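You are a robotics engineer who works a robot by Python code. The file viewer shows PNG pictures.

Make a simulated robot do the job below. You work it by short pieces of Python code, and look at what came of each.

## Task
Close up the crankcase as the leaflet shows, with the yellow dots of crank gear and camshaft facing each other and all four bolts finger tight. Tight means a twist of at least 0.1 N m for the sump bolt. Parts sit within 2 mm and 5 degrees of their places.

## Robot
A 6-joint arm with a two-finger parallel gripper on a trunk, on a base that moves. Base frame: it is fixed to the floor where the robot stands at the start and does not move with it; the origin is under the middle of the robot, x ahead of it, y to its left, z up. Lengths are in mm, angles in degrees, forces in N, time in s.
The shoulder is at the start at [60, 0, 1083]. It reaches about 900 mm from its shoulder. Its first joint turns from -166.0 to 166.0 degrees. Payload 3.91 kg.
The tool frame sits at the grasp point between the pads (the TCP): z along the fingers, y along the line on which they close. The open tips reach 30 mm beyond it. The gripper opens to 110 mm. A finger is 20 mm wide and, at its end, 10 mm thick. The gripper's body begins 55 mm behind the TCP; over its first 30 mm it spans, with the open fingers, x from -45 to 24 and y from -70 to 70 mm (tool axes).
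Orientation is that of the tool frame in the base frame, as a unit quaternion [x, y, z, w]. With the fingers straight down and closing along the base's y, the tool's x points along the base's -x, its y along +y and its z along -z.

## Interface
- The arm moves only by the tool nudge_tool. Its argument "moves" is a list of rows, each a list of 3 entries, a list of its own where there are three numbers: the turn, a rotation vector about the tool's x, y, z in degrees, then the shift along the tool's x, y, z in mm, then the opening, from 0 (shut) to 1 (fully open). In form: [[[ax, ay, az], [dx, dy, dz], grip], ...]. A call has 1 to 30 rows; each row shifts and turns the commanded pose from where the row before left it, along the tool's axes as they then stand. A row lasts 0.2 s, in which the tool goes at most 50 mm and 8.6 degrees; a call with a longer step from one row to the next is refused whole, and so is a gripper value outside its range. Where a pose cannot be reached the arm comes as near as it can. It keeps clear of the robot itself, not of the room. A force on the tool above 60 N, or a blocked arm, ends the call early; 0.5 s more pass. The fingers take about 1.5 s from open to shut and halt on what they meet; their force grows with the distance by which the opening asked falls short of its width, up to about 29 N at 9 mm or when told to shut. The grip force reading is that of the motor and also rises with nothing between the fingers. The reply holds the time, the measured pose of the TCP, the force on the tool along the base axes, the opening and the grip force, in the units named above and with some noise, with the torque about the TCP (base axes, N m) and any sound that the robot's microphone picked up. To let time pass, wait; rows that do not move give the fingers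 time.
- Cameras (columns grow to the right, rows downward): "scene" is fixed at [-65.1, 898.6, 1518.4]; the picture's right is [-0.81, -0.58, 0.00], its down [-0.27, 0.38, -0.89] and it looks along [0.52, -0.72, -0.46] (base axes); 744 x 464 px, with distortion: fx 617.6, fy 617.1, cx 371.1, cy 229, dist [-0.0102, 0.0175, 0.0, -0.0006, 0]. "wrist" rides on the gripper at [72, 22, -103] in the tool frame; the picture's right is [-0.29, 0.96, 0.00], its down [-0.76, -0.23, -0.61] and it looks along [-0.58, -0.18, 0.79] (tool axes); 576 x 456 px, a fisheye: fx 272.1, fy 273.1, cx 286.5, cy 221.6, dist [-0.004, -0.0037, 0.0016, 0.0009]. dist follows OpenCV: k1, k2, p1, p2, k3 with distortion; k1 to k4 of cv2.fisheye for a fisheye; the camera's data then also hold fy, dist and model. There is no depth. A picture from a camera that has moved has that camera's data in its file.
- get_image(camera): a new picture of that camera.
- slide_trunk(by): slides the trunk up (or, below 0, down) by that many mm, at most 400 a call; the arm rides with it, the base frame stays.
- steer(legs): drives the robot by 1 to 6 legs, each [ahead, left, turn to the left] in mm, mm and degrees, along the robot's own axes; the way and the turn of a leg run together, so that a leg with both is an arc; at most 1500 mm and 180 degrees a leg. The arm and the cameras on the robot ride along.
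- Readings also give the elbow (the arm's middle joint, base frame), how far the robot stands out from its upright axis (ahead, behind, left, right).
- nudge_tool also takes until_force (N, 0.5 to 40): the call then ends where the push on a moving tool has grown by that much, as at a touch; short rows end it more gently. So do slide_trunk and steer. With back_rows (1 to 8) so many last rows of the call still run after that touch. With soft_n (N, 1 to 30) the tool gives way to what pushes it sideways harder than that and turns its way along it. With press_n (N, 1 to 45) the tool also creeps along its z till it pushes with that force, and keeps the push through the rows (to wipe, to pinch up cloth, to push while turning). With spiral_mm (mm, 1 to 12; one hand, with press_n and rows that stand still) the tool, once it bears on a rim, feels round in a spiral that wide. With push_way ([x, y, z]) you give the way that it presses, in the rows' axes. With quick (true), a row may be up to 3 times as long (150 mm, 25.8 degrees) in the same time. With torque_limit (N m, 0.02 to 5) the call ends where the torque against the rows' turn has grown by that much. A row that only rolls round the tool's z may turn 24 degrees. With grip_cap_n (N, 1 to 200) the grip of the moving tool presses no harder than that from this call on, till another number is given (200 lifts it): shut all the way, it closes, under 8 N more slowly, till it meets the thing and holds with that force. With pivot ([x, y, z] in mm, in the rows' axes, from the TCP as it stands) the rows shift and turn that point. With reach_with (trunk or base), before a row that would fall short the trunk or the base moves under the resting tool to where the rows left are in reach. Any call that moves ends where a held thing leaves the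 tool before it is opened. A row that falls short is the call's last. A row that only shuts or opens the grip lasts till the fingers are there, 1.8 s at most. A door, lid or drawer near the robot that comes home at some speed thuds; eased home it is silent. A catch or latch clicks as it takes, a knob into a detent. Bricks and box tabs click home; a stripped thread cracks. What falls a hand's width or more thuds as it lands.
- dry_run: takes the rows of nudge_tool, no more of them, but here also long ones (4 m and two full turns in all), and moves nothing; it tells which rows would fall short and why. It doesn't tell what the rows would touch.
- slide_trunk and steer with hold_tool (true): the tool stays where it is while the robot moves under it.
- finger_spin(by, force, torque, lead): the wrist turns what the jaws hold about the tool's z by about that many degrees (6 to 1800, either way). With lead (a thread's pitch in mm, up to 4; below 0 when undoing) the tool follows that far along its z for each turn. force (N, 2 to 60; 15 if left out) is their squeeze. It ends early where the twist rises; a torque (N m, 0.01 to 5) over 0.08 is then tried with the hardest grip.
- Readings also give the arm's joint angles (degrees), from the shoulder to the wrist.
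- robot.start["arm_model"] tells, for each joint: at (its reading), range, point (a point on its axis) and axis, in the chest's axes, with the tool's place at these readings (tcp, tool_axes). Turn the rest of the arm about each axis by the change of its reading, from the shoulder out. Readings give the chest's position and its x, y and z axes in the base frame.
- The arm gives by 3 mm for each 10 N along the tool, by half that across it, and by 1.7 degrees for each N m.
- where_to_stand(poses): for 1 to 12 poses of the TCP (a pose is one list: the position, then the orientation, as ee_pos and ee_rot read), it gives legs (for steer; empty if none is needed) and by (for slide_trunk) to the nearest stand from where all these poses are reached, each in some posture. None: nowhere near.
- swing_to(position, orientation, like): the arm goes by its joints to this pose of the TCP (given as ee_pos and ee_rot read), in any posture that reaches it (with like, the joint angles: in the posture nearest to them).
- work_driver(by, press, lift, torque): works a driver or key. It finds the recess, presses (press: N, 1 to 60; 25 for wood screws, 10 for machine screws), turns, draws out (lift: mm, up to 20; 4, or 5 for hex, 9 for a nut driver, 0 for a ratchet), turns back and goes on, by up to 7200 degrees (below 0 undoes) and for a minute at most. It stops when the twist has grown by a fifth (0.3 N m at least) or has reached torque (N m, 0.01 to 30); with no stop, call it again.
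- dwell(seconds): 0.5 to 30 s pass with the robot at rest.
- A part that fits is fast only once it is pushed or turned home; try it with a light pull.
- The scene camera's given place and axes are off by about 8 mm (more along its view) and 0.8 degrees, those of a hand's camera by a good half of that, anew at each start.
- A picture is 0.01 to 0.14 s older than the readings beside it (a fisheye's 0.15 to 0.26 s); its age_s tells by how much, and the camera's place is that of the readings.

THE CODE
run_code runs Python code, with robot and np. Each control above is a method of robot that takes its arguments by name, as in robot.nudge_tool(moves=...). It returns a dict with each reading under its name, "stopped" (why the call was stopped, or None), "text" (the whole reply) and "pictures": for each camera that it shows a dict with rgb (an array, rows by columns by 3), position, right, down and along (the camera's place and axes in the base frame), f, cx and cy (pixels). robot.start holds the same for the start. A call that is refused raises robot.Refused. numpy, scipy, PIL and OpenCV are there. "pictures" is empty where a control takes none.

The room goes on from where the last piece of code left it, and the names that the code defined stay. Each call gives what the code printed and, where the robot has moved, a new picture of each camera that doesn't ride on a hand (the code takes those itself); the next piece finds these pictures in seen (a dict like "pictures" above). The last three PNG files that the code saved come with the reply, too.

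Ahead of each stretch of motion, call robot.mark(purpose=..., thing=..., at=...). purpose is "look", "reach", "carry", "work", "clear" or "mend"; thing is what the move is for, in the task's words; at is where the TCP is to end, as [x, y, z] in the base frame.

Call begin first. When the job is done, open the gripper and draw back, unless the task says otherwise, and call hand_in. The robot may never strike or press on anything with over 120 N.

Request:
begin()

```text
The code runs in /workdir/runs/start0.
t: 0.0
ee_pos: [-59.0, -389.2, 1164.5]
ee_rot: [0.0, 1.0, 0.0, -0.001]
wrist_force: [0.9, 0.7, -0.1]
torque: [0.0, 0.01, -0.02]
gripper_width: 110.0
finger_force: 0.1
joint angles: [107.0, 16.8, 0.0, 80.2, 0.0, 83.0, -107.0]
elbow: [37.7, -72.6, 1439.6]
trunk travel left (down, up): [-523.0, 67.0]
robot x, y, heading: [1.9, 0.5, -0.1]
stands out: [296.0, 296.0, 296.0, 459.0]
chest position: [-0.6, -0.5, 1083.6]
chest axes: [[1.0, 0.0, 0.0005], [0.0, 1.0, 0.0003], [-0.0005, -0.0003, 1.0]]
at 0 s; pictures: scene
```

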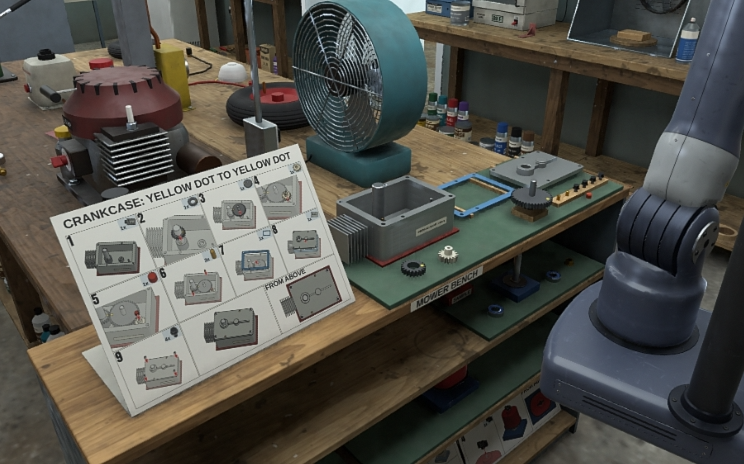

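```python
from PIL import Image
import cv2, json
s=robot.start
for k,v in s.items():
    if k not in('pictures','text'): print(k,v)
for k,p in s['pictures'].items():
    print(k,{a:b for a,b in p.items() if a!='rgb'})
im=s['pictures']['scene']['rgb']
def crop(im,x0,y0,x1,y1,sc,name):
    c=cv2.resize(im[y0:y1,x0:x1],None,fx=sc,fy=sc,interpolation=cv2.INTER_CUBIC)
    Image.fromarray(c).save(name)
crop(im,40,135,370,425,4,'a.png')
crop(im,320,135,640,325,4,'b.png')
r=robot.get_image(camera='wrist')
print(r.keys())
print(r['text'])
Image.fromarray(r['pictures']['wrist']['rgb']).save('c.png')
```

```text
stopped None
t 0.0
ee_pos [-59.0, -389.2, 1164.5]
ee_rot [0.0, 1.0, 0.0, -0.001]
wrist_force [0.9, 0.7, -0.1]
torque [0.0, 0.01, -0.02]
gripper_width 110.0
finger_force 0.1
joint angles [107.0, 16.8, 0.0, 80.2, 0.0, 83.0, -107.0]
elbow [37.7, -72.6, 1439.6]
trunk travel left (down, up) [-523.0, 67.0]
robot x, y, heading [1.9, 0.5, -0.1]
stands out [296.0, 296.0, 296.0, 459.0]
chest position [-0.6, -0.5, 1083.6]
chest axes [[1.0, 0.0, 0.0005], [0.0, 1.0, 0.0003], [-0.0005, -0.0003, 1.0]]
arm_model {'at': [106.98, 16.83, 0.0, 80.2, 0.0, 82.98, -106.98], 'range': [[-164.0, 164.0], [-84.0, 118.0], [0.0, 0.0], [2.0, 152.0], [-164.0, 164.0], [-115.0, 115.0], [-172.0, 172.0]], 'point': [[60.5, 0.3, -165.5], [60.6, 0.3, 0.1], [51.4, -29.9, 104.7], [38.4, -72.9, 357.3], [8.2, -171.4, 314.4], [-58.0, -388.3, 286.5], [-58.0, -388.3, 216.5]], 'axis': [[-0.0005, -0.0003, -1.0], [0.9564, -0.292, -0.0004], [0.0, 0.0, 0.0], [0.9564, -0.292, -0.0004], [-0.2899, -0.9493, -0.1219], [0.9564, -0.292, -0.0005], [-0.0006, -0.0003, -1.0]], 'slides': [False, False, False, False, False, False, False], 'tcp': [-58.1, -388.4, 81.5], 'tool_axes': [[-1.0, 0.0, 0.0006], [0.0, 1.0, -0.0003], [-0.0006, -0.0003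, -1.0]]}
scene {'position': array([ -65.1,  898.6, 1518.4]), 'right': array([-0.8113, -0.5846,  0.    ]), 'down': array([-0.2704,  0.3752, -0.8866]), 'along': array([ 0.5183, -0.7194, -0.4625]), 'f': 617.6, 'cx': 371.1, 'cy': 229.0, 'fy': 617.1, 'dist': array([-0.0102,  0.0175,  0.    , -0.0006,  0.    ]), 'model': 'radial', 'age_s': 0.019}
wrist {'position': array([-130.9, -367.3, 1266.8]), 'right': array([2.915e-01, 9.566e-01, 2.000e-04]), 'down': array([ 0.7593, -0.2314,  0.6081]), 'along': array([ 0.5818, -0.1771, -0.7938]), 'f': 272.1, 'cx': 286.5, 'cy': 221.6, 'fy': 273.1, 'dist': array([-0.004 , -0.0037,  0.0016,  0.0009]), 'model': 'fisheye', 'age_s': 0.241}
dict_keys(['stopped', 'text', 'taken', 'pictures'])
taken
at 0 s; pictures: a.png, b.png, c.png
```

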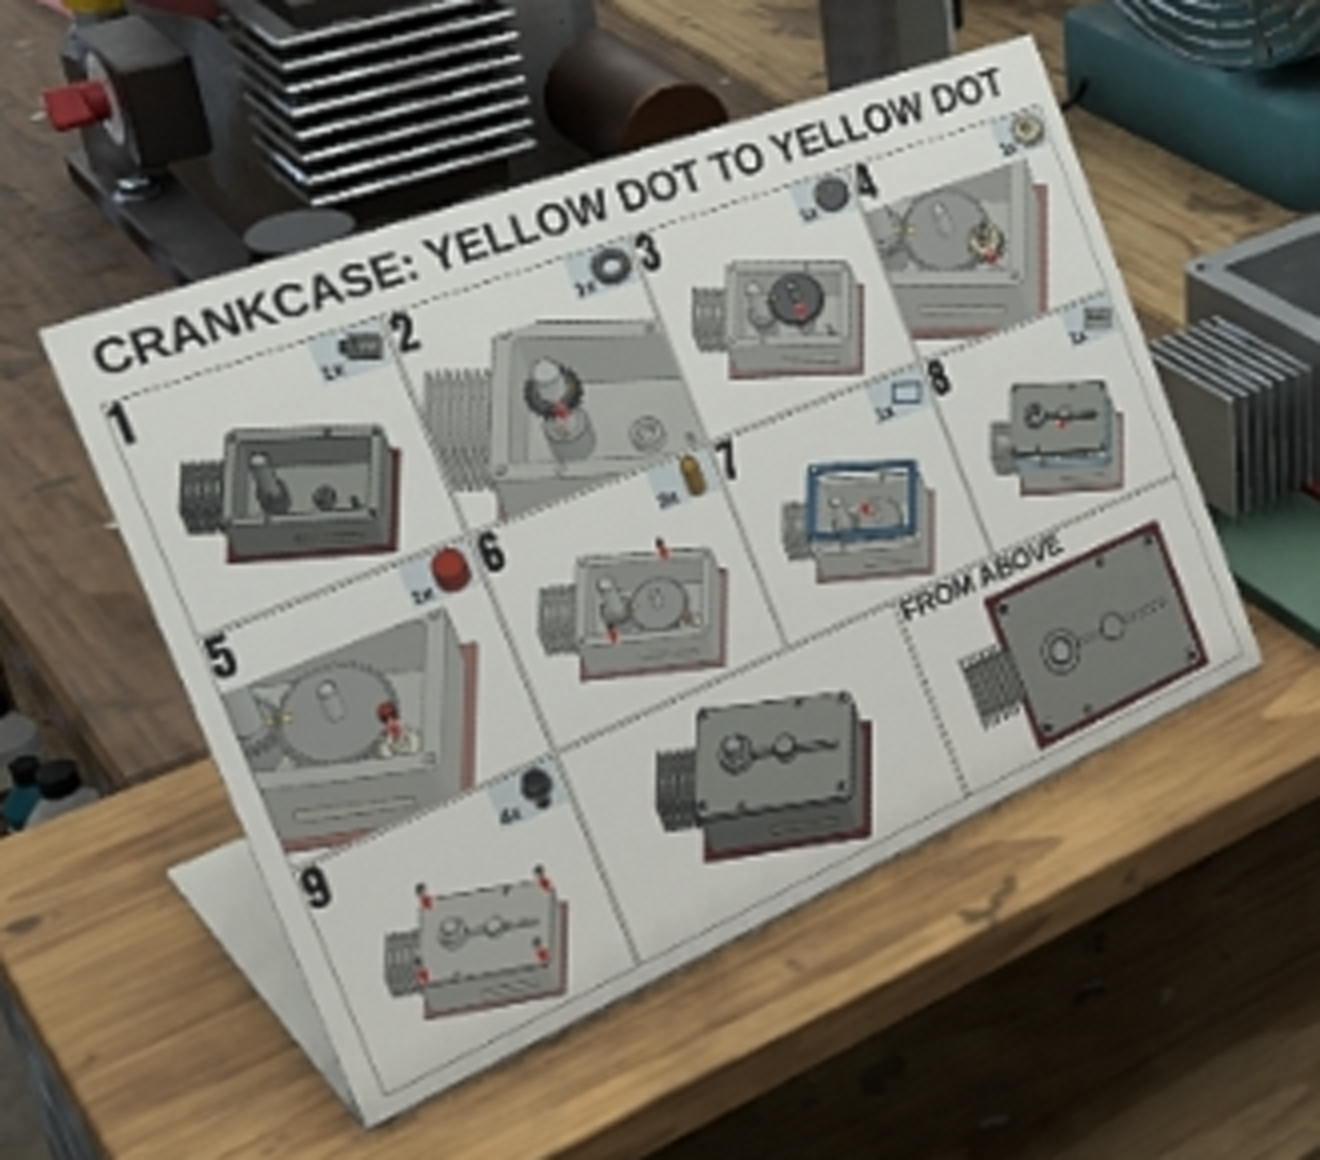

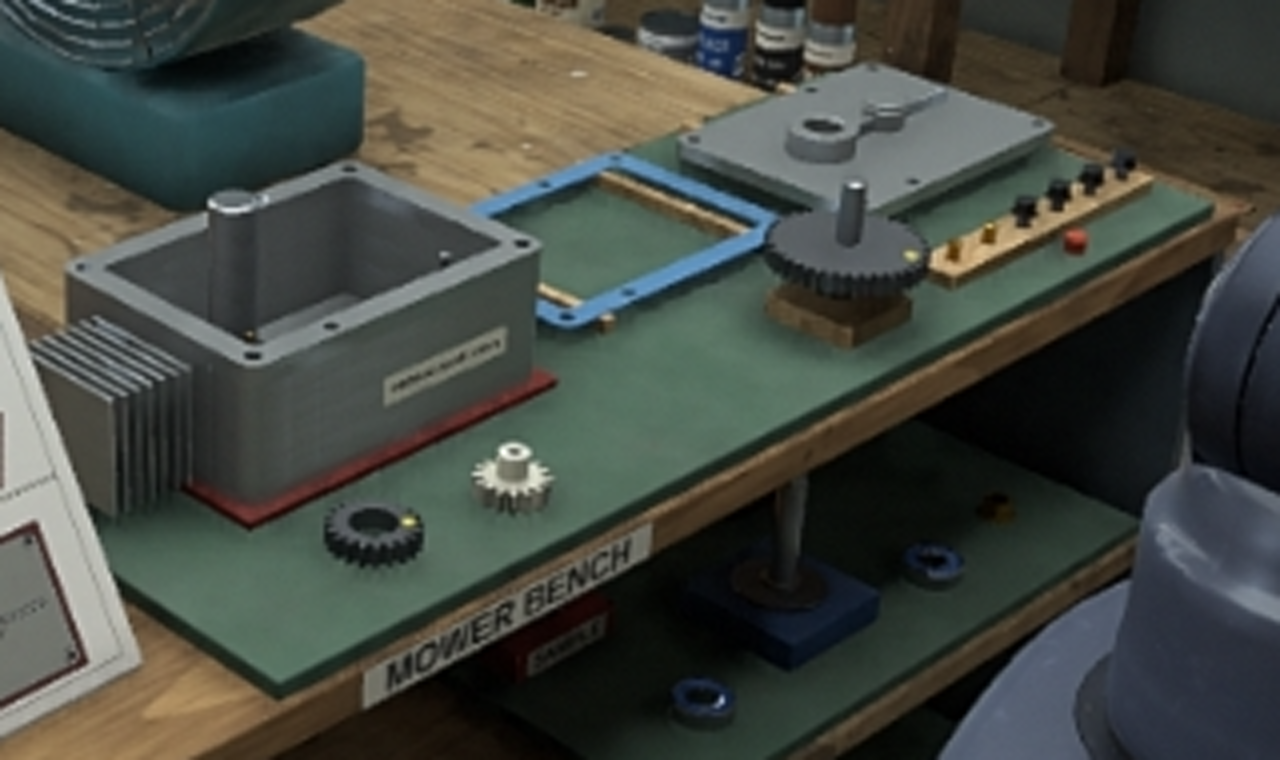

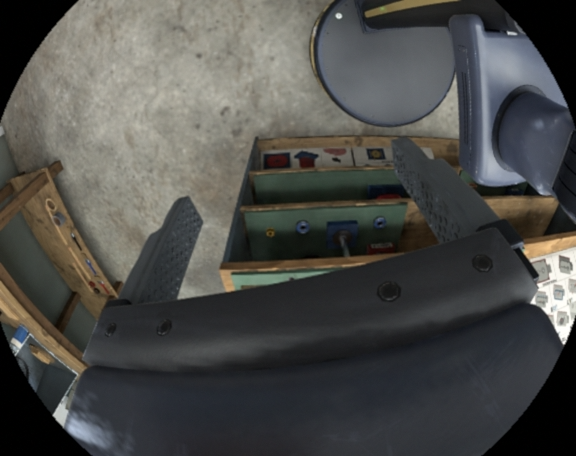

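```python
def avg(cam,n=6):
    acc=None
    for i in range(n):
        r=robot.get_image(camera=cam); p=r['pictures'][cam]
        acc=p['rgb'].astype(float) if acc is None else acc+p['rgb']
    p=dict(p); p['rgb']=np.clip(acc/n+.5,0,255).astype(np.uint8); return p
S0=avg('scene',12)
im=S0['rgb']
src=np.float32([[50.3,217.5],[298,143.8],[355.3,301],[131.7,417.3]])
dst=np.float32([[0,0],[1500,0],[1500,1060],[0,1060]])
H=cv2.getPerspectiveTransform(src,dst)
w=cv2.warpPerspective(im,H,(1500,1060),flags=cv2.INTER_LANCZOS4)
Image.fromarray(w).save('a.png')
crop(im,325,165,485,295,8,'b.png')
crop(im,470,140,630,240,8,'c.png')
```

```text
at 0 s; pictures: a.png, b.png, c.png
```

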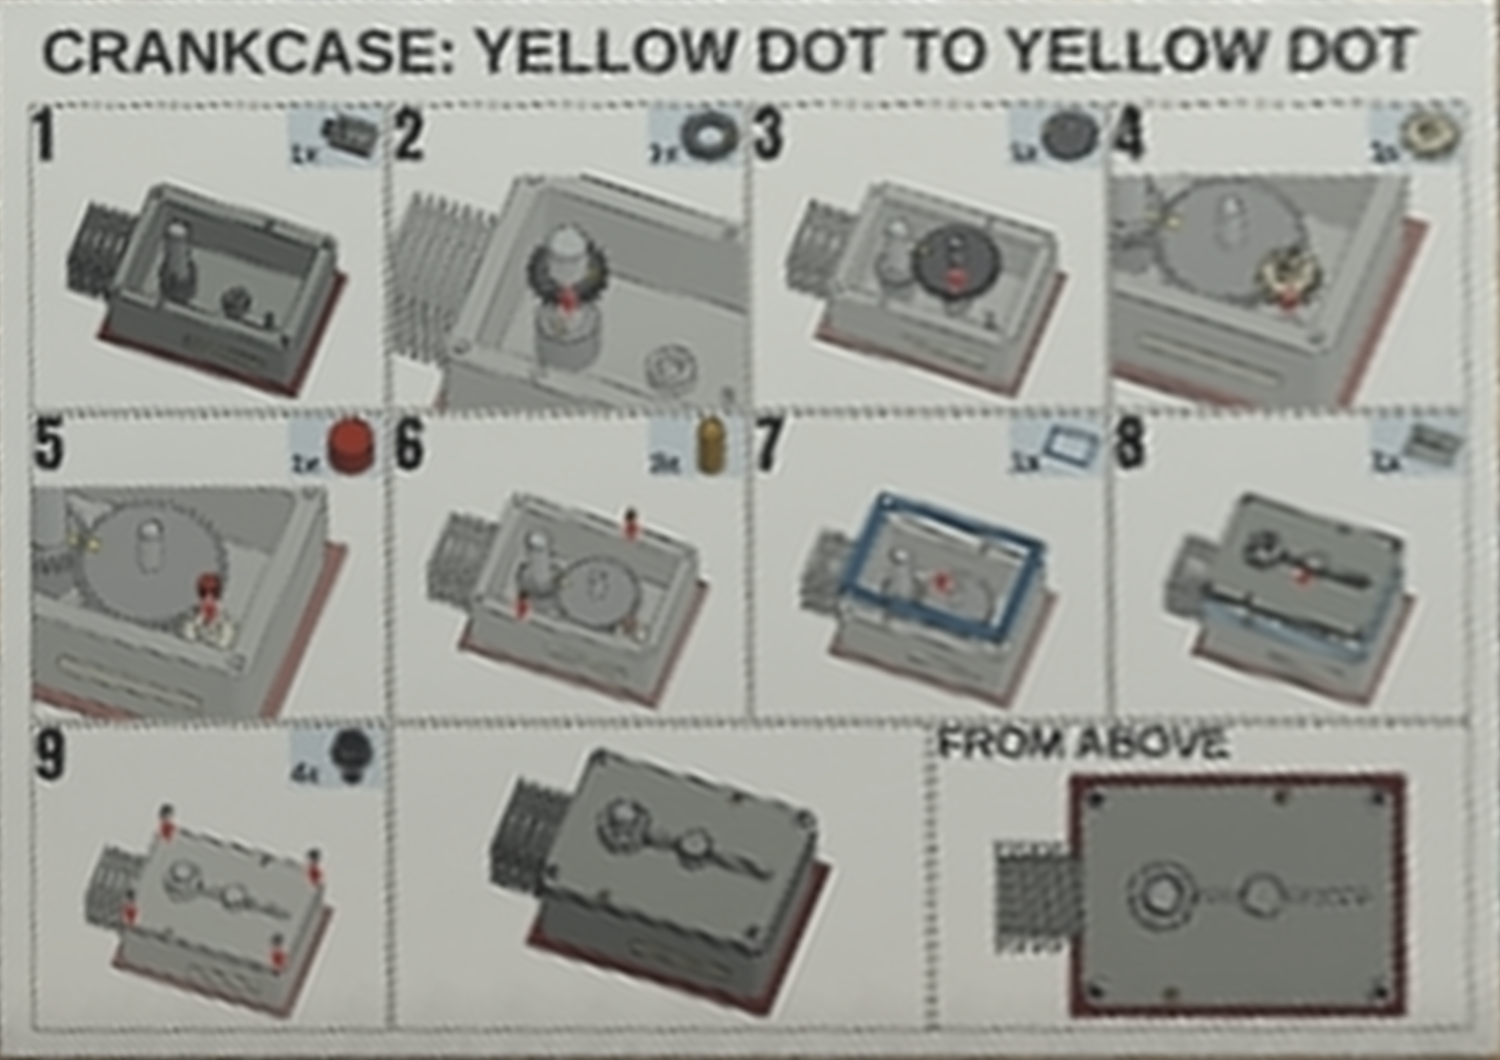

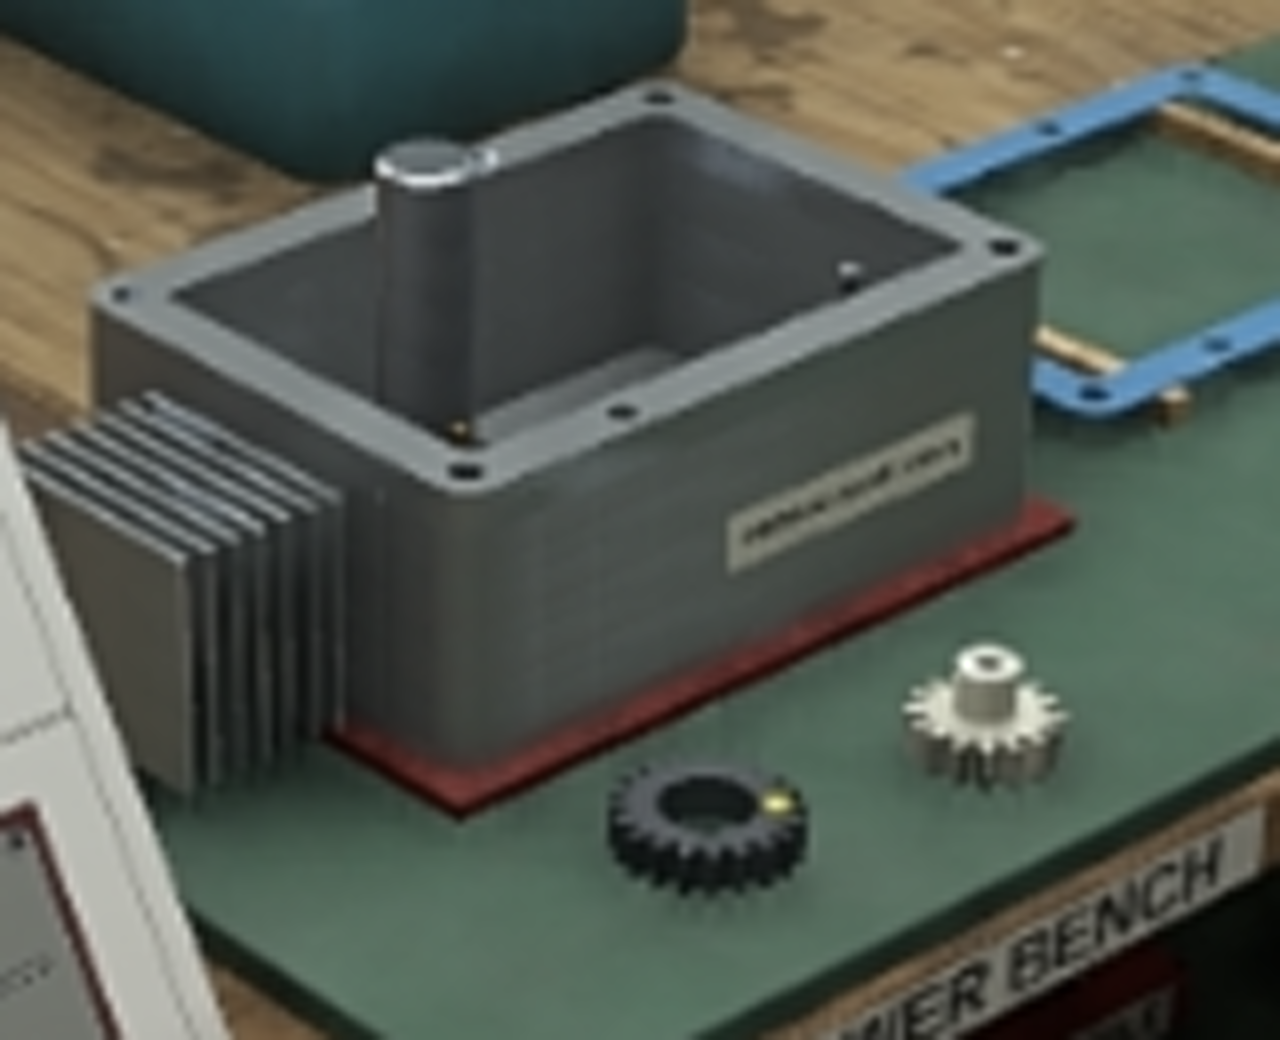

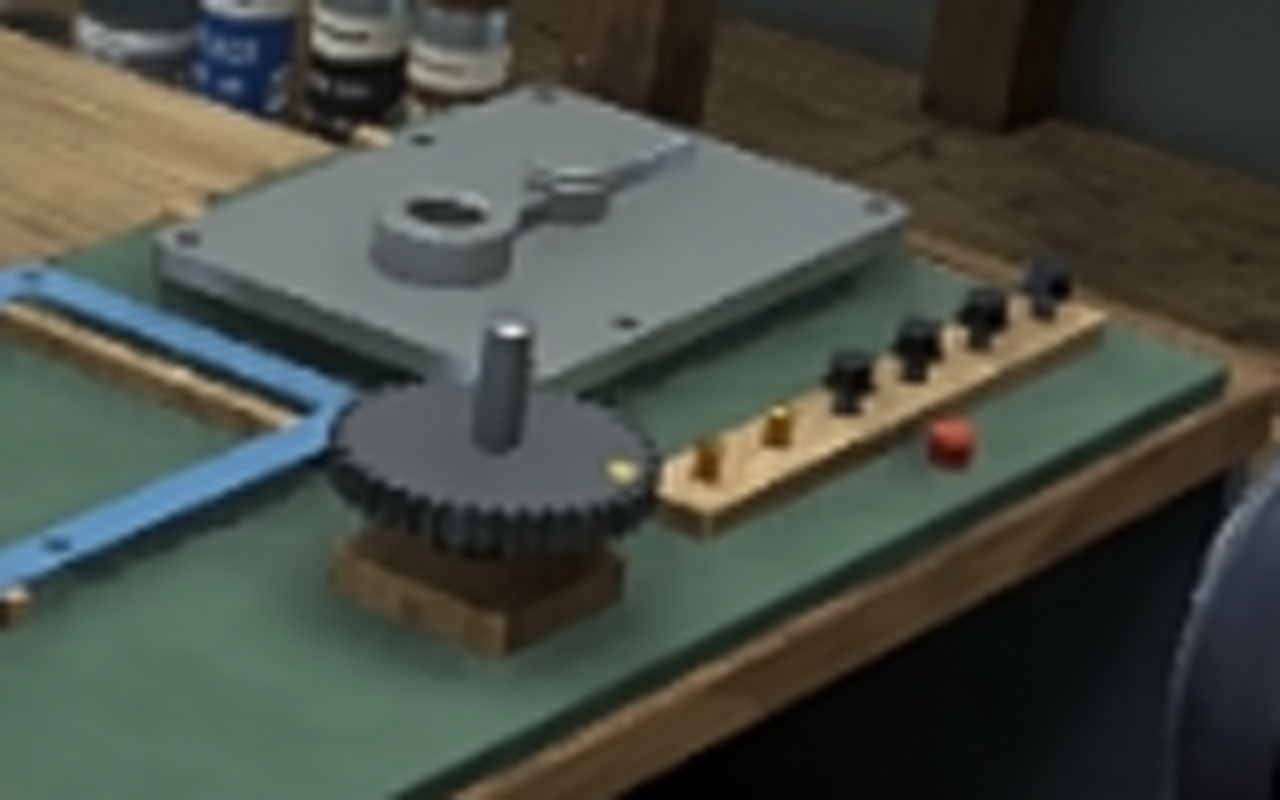

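```python
from scipy.spatial.transform import Rotation as Rot, Slerp
from scipy.optimize import least_squares
np.set_printoptions(precision=2,suppress=True,linewidth=150)
def K(p): return np.array([[p['f'],0,p['cx']],[0,p['fy'],p['cy']],[0,0,1.]])
def Rc(p):
    M=np.stack([p['right'],p['down'],p['along']],1).astype(float); u,s,vt=np.linalg.svd(M); return u@vt
def rayc(p,uv):
    uv=np.array(uv,float).reshape(-1,2)
    if p['model']=='fisheye':
        x=(uv[:,0]-p['cx'])/p['f']; y=(uv[:,1]-p['cy'])/p['fy']; td=np.hypot(x,y); k=p['dist']; t=td.copy()
        for i in range(20): t=td/(1+k[0]*t**2+k[1]*t**4+k[2]*t**6+k[3]*t**8)
        s=np.sin(t)/np.maximum(td,1e-12); return np.stack([x*s,y*s,np.cos(t)],1)
    n=cv2.undistortPoints(uv.reshape(-1,1,2),K(p),np.array(p['dist'])).reshape(-1,2)
    d=np.c_[n,np.ones(len(n))]; return d/np.linalg.norm(d,axis=1)[:,None]
def ray(p,uv): return rayc(p,uv)@Rc(p).T
def projc(p,c):
    if p['model']=='fisheye':
        r=np.hypot(c[:,0],c[:,1]); t=np.arctan2(r,c[:,2]); k=p['dist']
        td=t*(1+k[0]*t**2+k[1]*t**4+k[2]*t**6+k[3]*t**8); s=td/np.maximum(r,1e-12)
        return np.stack([p['f']*c[:,0]*s+p['cx'],p['fy']*c[:,1]*s+p['cy']],1)
    x=c[:,0]/c[:,2]; y=c[:,1]/c[:,2]; k1,k2,p1,p2,k3=p['dist']; r2=x*x+y*y; q=1+k1*r2+k2*r2**2+k3*r2**3
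    return np.stack([p['f']*(x*q+2*p1*x*y+p2*(r2+2*x*x))+p['cx'],p['fy']*(y*q+p1*(r2+2*y*y)+2*p2*x*y)+p['cy']],1)
def proj(p,X):
    X=np.array(X,float).reshape(-1,3); return projc(p,(X-p['position'])@Rc(p))
def onz(p,uv,z):
    d=ray(p,uv); t=(z-p['position'][2])/d[:,2]; return (p['position']+d*t[:,None]).squeeze()
def tri(obs):
    A=np.zeros((3,3));b=np.zeros(3)
    for p,uv in obs:
        d=ray(p,uv)[0]; M=np.eye(3)-np.outer(d,d); A+=M; b+=M@p['position']
    X=np.linalg.solve(A,b)
    return X,[np.round(proj(p,X)[0]-uv,2) for p,uv in obs]
W0=avg('wrist',6)
crop(W0['rgb'],200,230,340,300,8,'a.png')
crop(W0['rgb'],506,220,576,350,8,'b.png')
print(tri([(W0,(221,266)),(S0,(632.5,186.3))]))
print(tri([(W0,(232,274)),(S0,(623,186))]))
```

```text
(array([ 222.  , -614.94,  898.85]), [array([0.16, 5.24]), array([2.2 , 3.81])])
(array([ 242.87, -598.95,  902.59]), [array([0.05, 3.8 ]), array([1.49, 2.85])])
at 0 s; pictures: a.png, b.png
```

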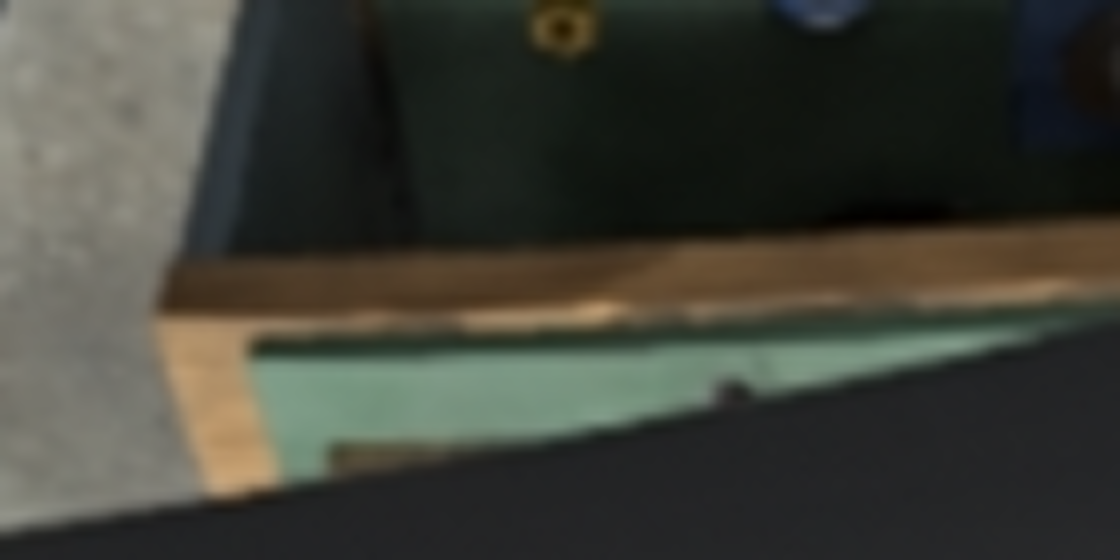

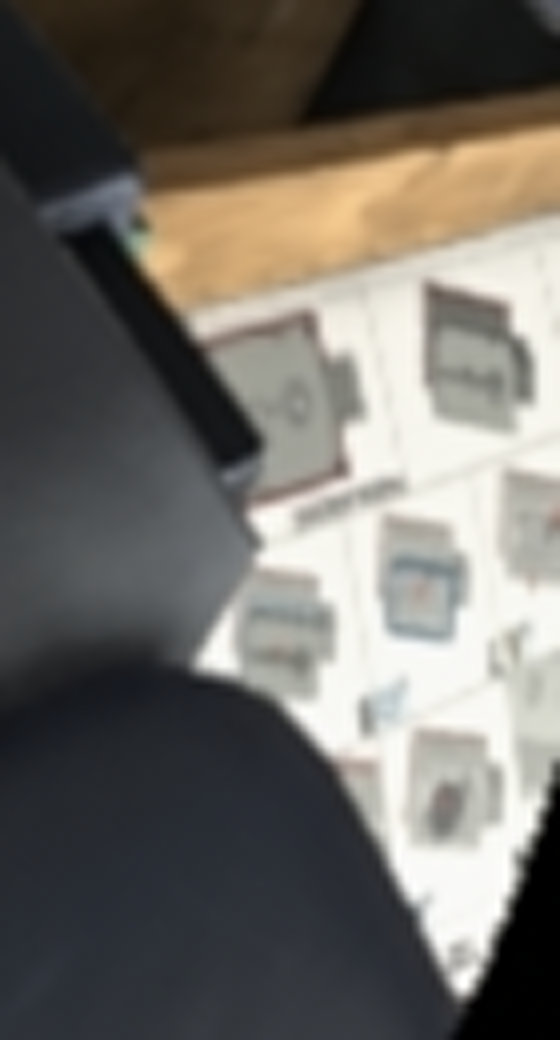

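```python
print(tri([(W0,(219.5,269.3)),(S0,(632.5,186.3))]))
print(tri([(W0,(231,274.3)),(S0,(623,186))]))
print(tri([(W0,(291,278.5)),(S0,(588.5,195))]))
for z in (880,900,920):
  print(z)
  for n,uv,dz in [('matFL',(390,306),0),('matFR',(623,186),0),('tabFL',(27,349),-5),('crankgear',(413,265),10),('gov',(448,247.5),25),('cam',(533,181),70),('cap',(588.5,194),10),('h_FL',(382.7,223.5),80),('h_FR',(450,195.4),80),('h_BR',(407,176.7),80),('h_BL',(340,201.2),80),('shaft',(378,184.5),110),('dow1',(558,195),20),('bolt4',(601,173),25),('cover',(525,166),30),('leafTR',(298,143.8),250),('leafBR',(355,301),0),('fanbase',(365,186),0)]:
    print('  ',n,onz(S0,uv,z+dz))
```

```text
(array([ 225.32, -620.31,  899.26]), [array([0.07, 3.57]), array([1.45, 2.63])])
(array([ 243.67, -601.82,  901.67]), [array([0.05, 3.64]), array([1.43, 2.73])])
(array([ 290.57, -485.65,  904.95]), [array([0.12, 4.86]), array([1.9 , 3.84])])
880
   matFL [446.96 129.56 880.  ]
   matFR [ 262.57 -670.27  880.  ]
   tabFL [864.87 573.89 875.  ]
   crankgear [481.73  -2.21 890.  ]
   gov [448.04 -80.83 905.  ]
   cam [ 406.48 -404.47  950.  ]
   cap [ 312.43 -545.06  890.  ]
   h_FL [555.81  -2.63 960.  ]
   h_FR [ 513.72 -199.48  960.  ]
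   h_BR [ 647.15 -233.32  960.  ]
   h_BL [689.92 -35.46 960.  ]
   shaft [635.9  -99.66 990.  ]
   dow1 [ 364.58 -472.86  900.  ]
   bolt4 [ 320.9  -661.77  905.  ]
   cover [ 496.92 -579.59  910.  ]
   leafTR [ 679.21   96.84 1130.  ]
   leafBR [507.82 153.73 880.  ]
   fanbase [ 803.44 -279.92  880.  ]
900
   matFL [430.92 153.66 900.  ]
   matFR [ 252.3  -621.12  900.  ]
   tabFL [835.96 583.98 895.  ]
   crankgear [464.33  26.46 910.  ]
   gov [431.31 -48.9  925.  ]
   cam [ 389.88 -358.62  970.  ]
   cap [ 300.42 -499.11  910.  ]
   h_FL [533.57  29.65 980.  ]
   h_FR [ 492.99 -160.15  980.  ]
   h_BR [ 621.64 -192.77  980.  ]
   h_BL [662.88  -2.01 980.  ]
   shaft [ 609.37  -61.88 1010.  ]
   dow1 [ 350.68 -428.5   920.  ]
   bolt4 [ 308.32 -610.9   925.  ]
   cover [ 478.45 -531.    930.  ]
   leafTR [ 640.88  138.13 1150.  ]
   leafBR [489.87 177.07 900.  ]
   fanbase [ 776.23 -243.    900.  ]
920
   matFL [414.88 177.75 920.  ]
   matFR [ 242.04 -571.97  920.  ]
   tabFL [807.05 594.08 915.  ]
   crankgear [446.92  55.13 930.  ]
   gov [414.58 -16.96 945.  ]
   cam [ 373.29 -312.77  990.  ]
   cap [ 288.4  -453.17  930.  ]
   h_FL [ 511.33   61.93 1000.  ]
   h_FR [ 472.25 -120.82 1000.  ]
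   h_BR [ 596.13 -152.23 1000.  ]
   h_BL [ 635.84   31.45 1000.  ]
   shaft [ 582.84  -24.09 1030.  ]
   dow1 [ 336.78 -384.15  940.  ]
   bolt4 [ 295.73 -560.02  945.  ]
   cover [ 459.97 -482.41  950.  ]
   leafTR [ 602.56  179.41 1170.  ]
   leafBR [471.92 200.4  920.  ]
   fanbase [ 749.02 -206.08  920.  ]
at 0 s; pictures: none, as the robot has not moved
```

```python
crop(W0['rgb'],200,60,480,290,5,'a.png')
print(onz(W0,[(219.5,269.3),(340,265.5),(560,247)],900))
am=s['arm_model']
def fk(q,chest=np.array([0,0,1083.6])):
    T=np.eye(4)
    for i in range(7):
        ax=np.array(am['axis'][i]); 
        if np.linalg.norm(ax)<.5: continue
        R=Rot.from_rotvec(ax*np.radians(q[i]-am['at'][i])).as_matrix(); pt=np.array(am['point'][i])
        A=np.eye(4);A[:3,:3]=R;A[:3,3]=pt-R@pt; T=T@A
    return T[:3,:3]@np.array(am['tcp'])+T[:3,3]+chest, T[:3,:3]@np.array(am['tool_axes']).T
print(fk([0,60,0,20,0,100,0]))
q0=[0,1,0,0]
print(robot.where_to_stand(poses=[[663,0,1010]+q0,[663,0,1100]+q0,[470,-575,950]+q0,[470,-575,1100]+q0,[305,-615,950]+q0,[464,26,930]+q0])['text'])
```

```text
[[ 214.64 -614.91  900.  ]
 [ 273.61 -379.38  900.  ]
 [ 474.77  321.84  900.  ]]
(array([ 696.98,    0.3 , 1115.19]), array([[-1.,  0., -0.],
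       [ 0.,  1., -0.],
       [ 0., -0., -1.]]))
legs: [[0.0, -150.0, 0.0]]
by: 0.0
at 0 s; pictures: scene, a.png
```

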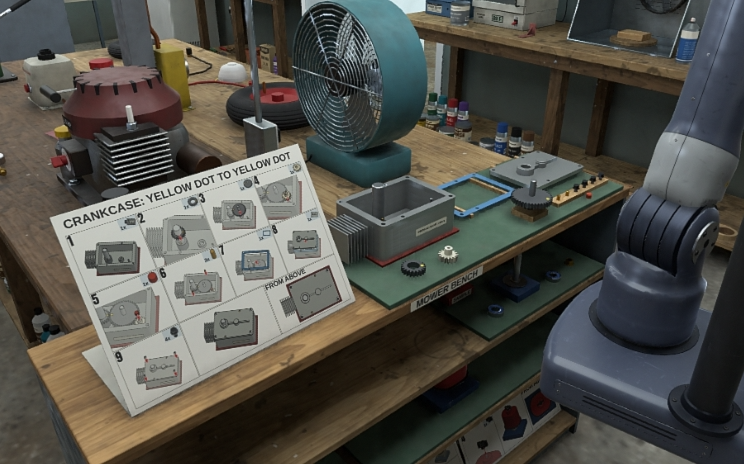

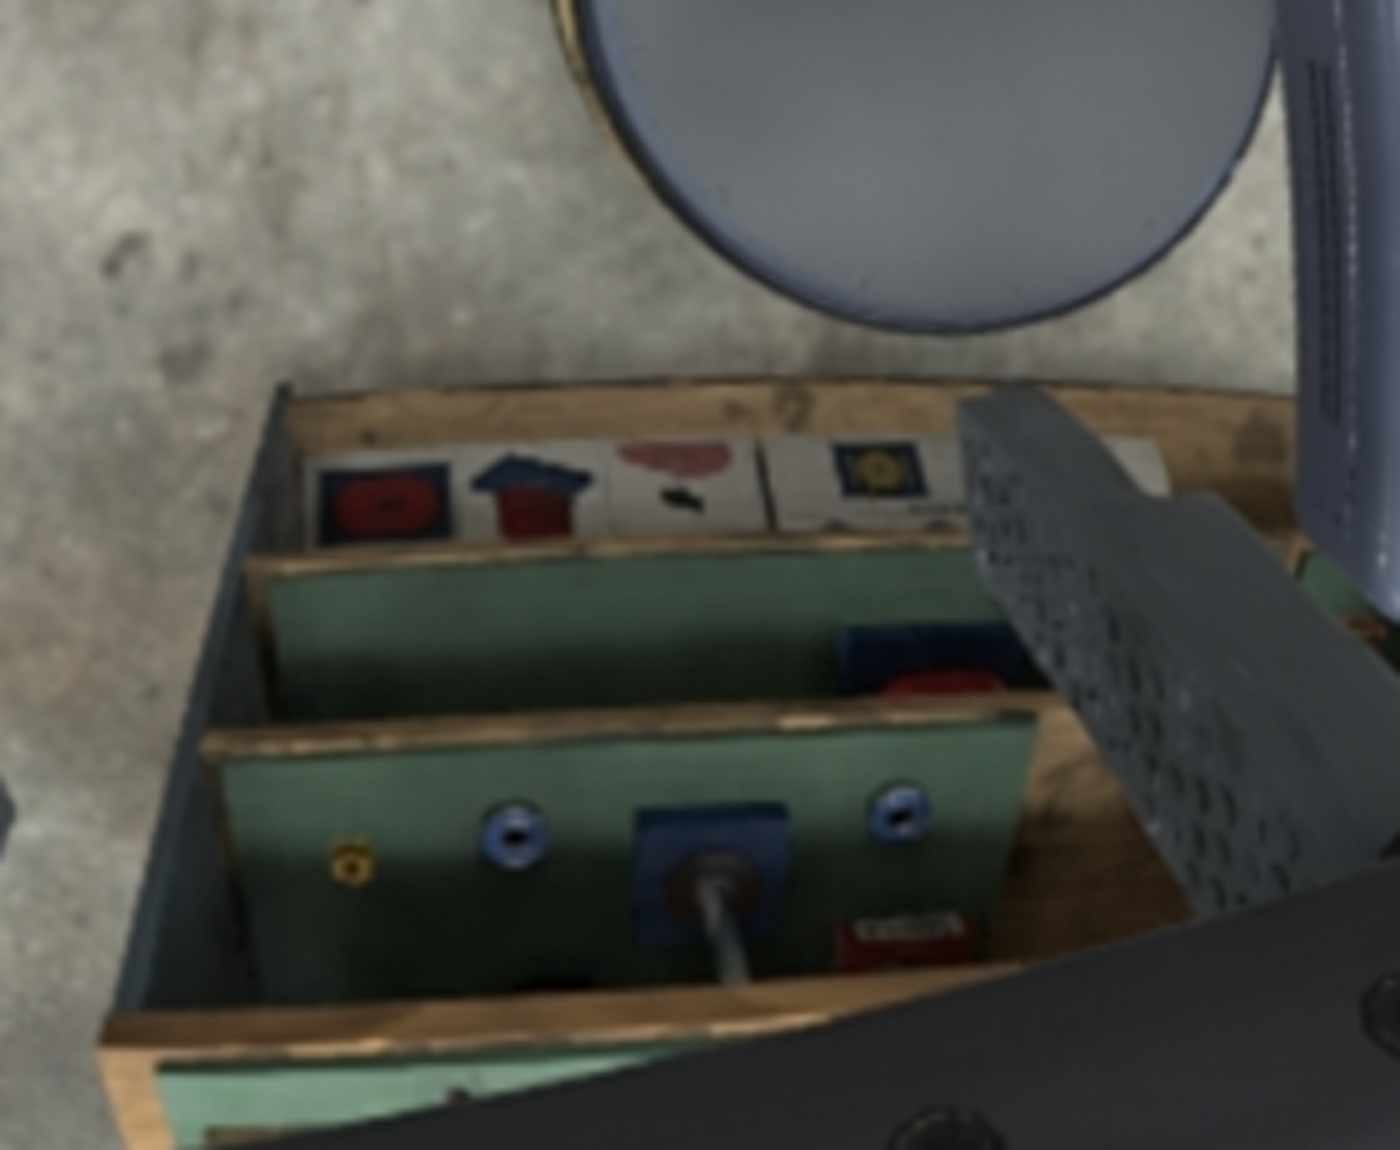

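```python
D0=np.diag([-1.,1,-1])
def RY(psi): return Rot.from_euler('z',psi,degrees=True).as_matrix()@D0
def yaw_of(R): 
    M=R@D0; return np.degrees(np.arctan2(M[1,0]-M[0,1],M[0,0]+M[1,1]))
ST={'p':np.array(s['ee_pos']),'R':Rot.from_quat(s['ee_rot']).as_matrix(),'g':1.0,'r':s}
def upd(r,show=True):
    ST['p']=np.array(r['ee_pos'],float); ST['R']=Rot.from_quat(r['ee_rot']).as_matrix(); ST['r']=r
    if show:
        z=ST['R'][:,2]
        print('t',r['t'],'pos',r['ee_pos'],'yaw %.2f'%yaw_of(ST['R']),'lean',np.degrees(z[:2]),'F',r['wrist_force'],'T',r['torque'],'w',r['gripper_width'],'ff',r['finger_force'],'stop:',r['stopped'])
        ex={k:v for k,v in r.items() if k not in('t','ee_pos','ee_rot','wrist_force','torque','gripper_width','finger_force','stopped','text','pictures','elbow','trunk travel left (down, up)','robot x, y, heading','stands out','chest position','chest axes')}
        print('   ',ex)
    return r
def rows_to(wps,step=40,turn=8.0,p0=None,R0=None,g0=None):
    p=ST['p'].copy() if p0 is None else np.array(p0,float); R=ST['R'].copy() if R0 is None else R0; g=ST['g'] if g0 is None else g0; rows=[]
    for w in wps:
        P=np.array(w[0],float); Q=R if w[1] is None else (RY(w[1]) if np.isscalar(w[1]) else w[1]); G=g if len(w)<3 or w[2] is None else w[2]
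        st=w[3] if len(w)>3 else step
        rv=Rot.from_matrix(R.T@Q).as_rotvec()
        n=int(max(1,np.ceil(np.linalg.norm(P-p)/st),np.ceil(np.degrees(np.linalg.norm(rv))/turn)))
        dR=Rot.from_rotvec(rv/n).as_matrix(); dp=(P-p)/n
        for i in range(n):
            rows.append([np.degrees(rv/n).tolist(),(R.T@dp).tolist(),float(G)]); R=R@dR
        p=P; g=G
    return rows
def go(wps,step=40,turn=8.0,still=0,**kw):
    rows=rows_to(wps,step,turn); rows+=[[[0,0,0],[0,0,0],rows[-1][2]]]*still
    r=robot.nudge_tool(moves=rows,**kw); ST['g']=rows[-1][2]; return upd(r)
V={}
def snap(name,n=5,save=None,sc=2):
    ps=[robot.get_image(camera='wrist')['pictures']['wrist'] for i in range(n+1)][1:]
    p=dict(ps[-1]); p['rgb']=np.clip(np.mean([q['rgb'] for q in ps],0)+.5,0,255).astype(np.uint8)
    for k in('position','right','down','along'): p[k]=np.mean([q[k] for q in ps],0)
    p['sd']=np.std([q['position'] for q in ps],0)
    p['tp']=ST['p'].copy(); p['tR']=ST['R'].copy(); p['w']=ST['r']['gripper_width']; V[name]=p
    if save: crop(p['rgb'],0,0,576,340,sc,save)
    return p
V['w0']=dict(W0,tp=ST['p'].copy(),tR=ST['R'].copy(),w=110)
robot.mark(purpose='reach',thing='crank gear',at=[455,25,940])
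r=upd(robot.steer(legs=[[-10,-150,0]])); print(r['text'])
r=go([([150,-570,1130],-8),([300,-520,1070],-13)])
print(r['pictures'].keys())
p=snap('a1',save='a.png'); print(p['position'],p['sd'])
```

```text
t 1.4 pos [-67.0, -536.8, 1164.4] yaw 0.11 lean [-0.11 -0.  ] F [-0.3, 0.9, 0.1] T [0.02, 0.0, -0.01] w 110.0 ff 0.1 stop: None
    {'joint angles': [107.0, 16.7, 0.0, 80.4, 0.0, 83.0, -107.0]}
t: 1.4
ee_pos: [-67.0, -536.8, 1164.4]
ee_rot: [-0.001, 1.0, 0.0, -0.001]
wrist_force: [-0.3, 0.9, 0.1]
torque: [0.02, 0.0, -0.01]
gripper_width: 110.0
finger_force: 0.1
joint angles: [107.0, 16.7, 0.0, 80.4, 0.0, 83.0, -107.0]
elbow: [31.4, -220.1, 1438.3]
trunk travel left (down, up): [-523.0, 67.0]
robot x, y, heading: [-7.5, -149.3, 0.1]
stands out: [296.0, 296.0, 296.0, 457.0]
chest position: [-9.6, -148.8, 1082.4]
chest axes: [[1.0, 0.0027, 0.0004], [-0.0027, 1.0, -0.0004], [-0.0004, 0.0004, 1.0]]
t 4.1 pos [299.7, -518.2, 1070.7] yaw -12.74 lean [-0.24 -0.09] F [-0.1, 0.1, 0.1] T [-0.03, 0.0, 0.02] w 110.0 ff 0.0 stop: None
    {'joint angles': [56.1, 27.4, 0.0, 82.6, -0.2, 70.0, -43.1], "joints allow a turn about the tool's z of": [210.0, -130.0]}
dict_keys([])
[ 235.7 -481.7 1172.8] [0. 0. 0.]
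at 4 s; pictures: scene, a.png
```

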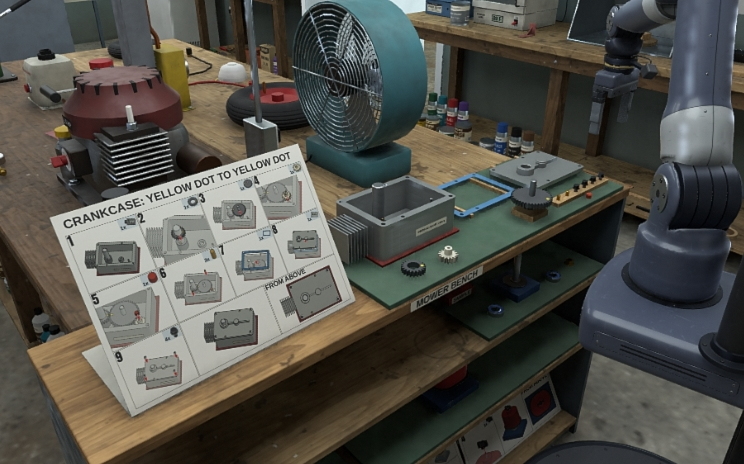

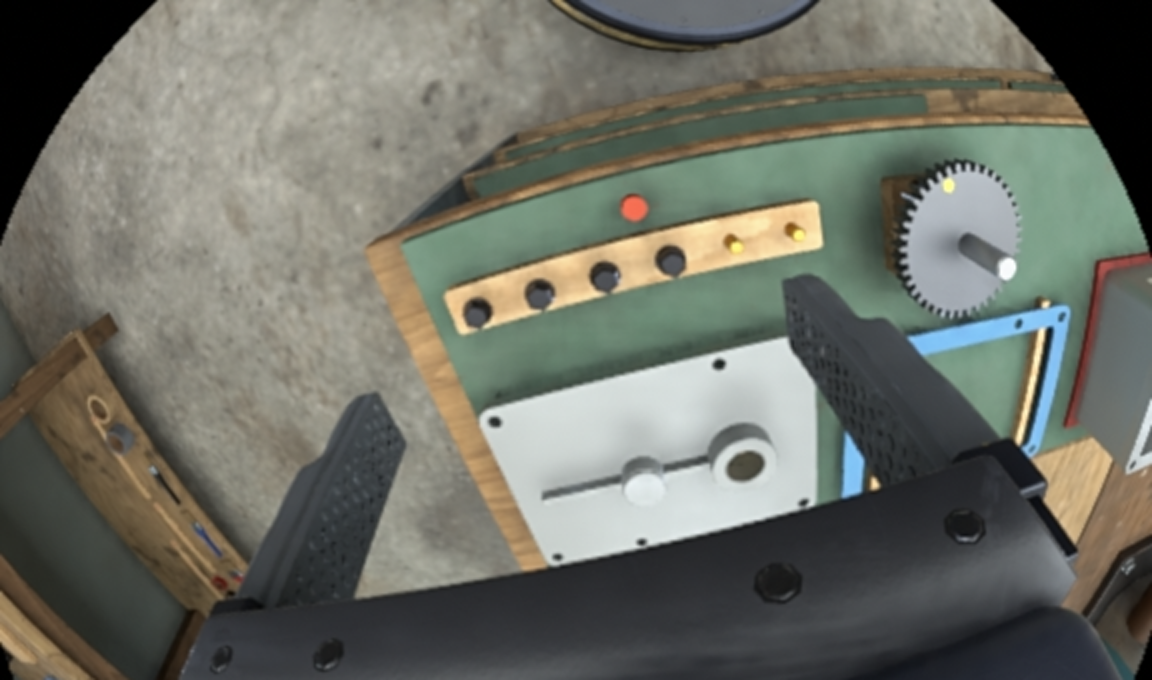

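```python
r=go([([440,-310,1075],-13)])
p=snap('a2',save='a.png')
r=go([([545,-90,1090],-13)])
p=snap('a3',save='b.png')
a=robot.get_image(camera='wrist')['pictures']['wrist']['rgb'].astype(float);b=robot.get_image(camera='wrist')['pictures']['wrist']['rgb'].astype(float);print(np.std(a-b))
```

```text
t 6.7 pos [443.5, -313.7, 1077.1] yaw -12.97 lean [0.25 0.2 ] F [0.0, 0.2, 0.3] T [0.03, 0.01, -0.01] w 110.0 ff 0.1 stop: None
    {'joint angles': [23.1, 23.8, 0.0, 86.5, 0.3, 69.5, -10.0], "joints allow a turn about the tool's z of": [180.0, -160.0]}
t 8.6 pos [543.1, -87.8, 1087.3] yaw -13.10 lean [ 0.09 -0.24] F [-0.1, 0.1, -0.2] T [0.02, 0.0, -0.02] w 110.0 ff 0.1 stop: None
    {'joint angles': [-6.8, 33.5, 0.0, 70.4, -0.2, 76.1, 20.2], "joints allow a turn about the tool's z of": [150.0, -190.0]}
3.039066386759104
at 9 s; pictures: scene, a.png, b.png
```

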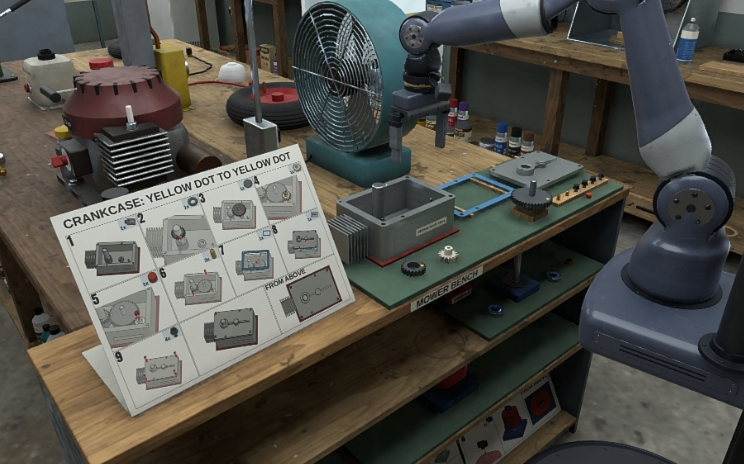

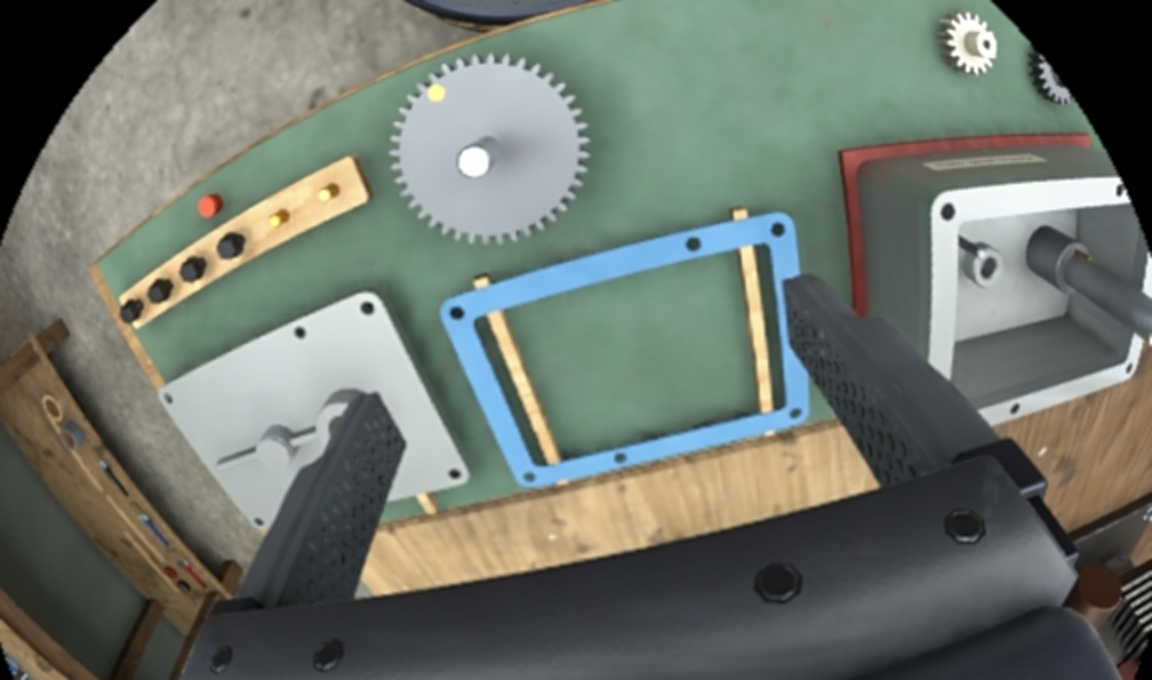

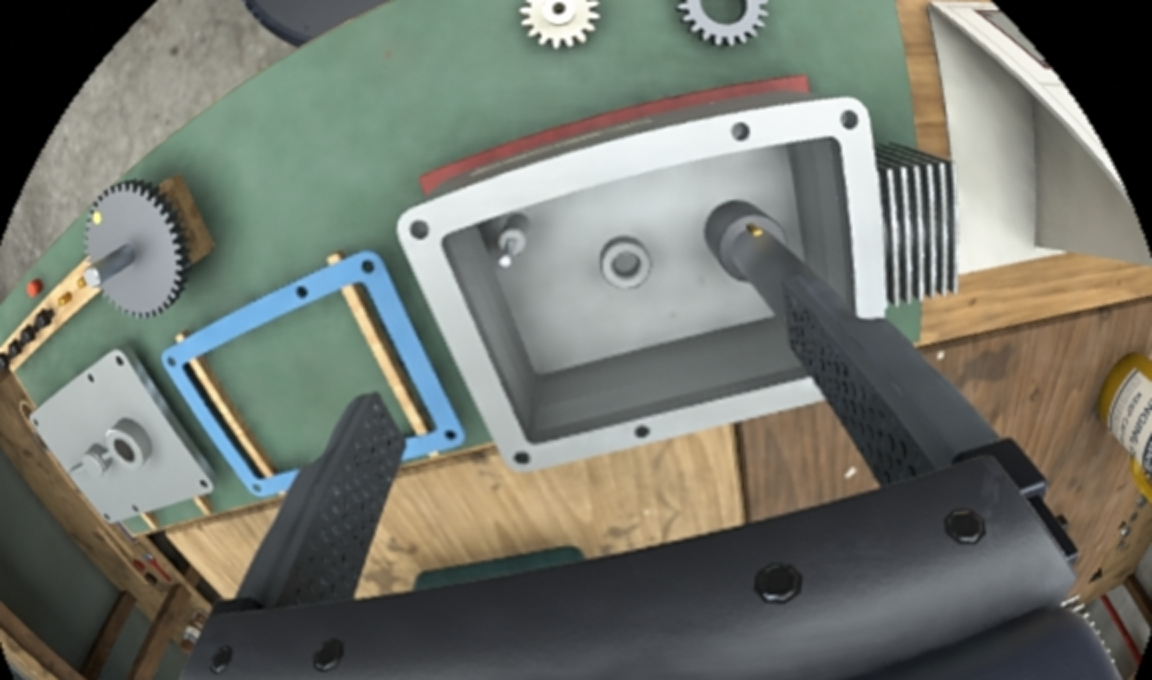

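```python
def T(p,R): A=np.eye(4);A[:3,:3]=R;A[:3,3]=p;return A
inv=np.linalg.inv
T1=T([300,-520,1070],RY(-13));T2=T([440,-310,1075],RY(-13));T3=T([545,-90,1090],RY(-13))
M={k:T(V[k]['tp'],V[k]['tR']) for k in V}
C2=T1@inv(M['a1'])@T2; C3=C2@inv(M['a2'])@T3
for C,k in((T1,'a1'),(C2,'a2'),(C3,'a3')):
    print(C[:3,3],M[k][:3,3]-C[:3,3],np.degrees(Rot.from_matrix(M[k][:3,:3]@C[:3,:3].T).as_rotvec()))
for k in V:
    X=inv(M[k])@T(V[k]['position'],Rc(V[k])); print(k,X[:3,3],np.degrees(Rot.from_matrix(X[:3,:3]).as_rotvec()))
V['a3']=snap('a3',12)
crop(V['a3']['rgb'],190,0,450,245,5,'a.png')
crop(V['a2']['rgb'],410,0,576,225,6,'b.png')
crop(V['a2']['rgb'],40,10,310,180,5,'c.png')
```

```text
[ 300. -520. 1070.] [-0.3  1.8  0.7] [-0.09  0.24  0.26]
[ 441.21 -312.44 1075.21] [ 2.29 -1.26  1.89] [ 0.11 -0.01  0.29]
[ 543.83  -89.22 1087.64] [-0.73  1.42 -0.34] [-0.13 -0.1   0.19]
w0 [  72.1    21.9  -102.16] [-25.88 -34.86 102.61]
a1 [  70.86   21.24 -101.89] [-25.88 -34.84 102.57]
a2 [  72.24   21.19 -102.86] [-25.69 -34.86 102.6 ]
a3 [  72.06   20.47 -103.25] [-25.65 -34.71 102.61]
at 9 s; pictures: a.png, b.png, c.png
```

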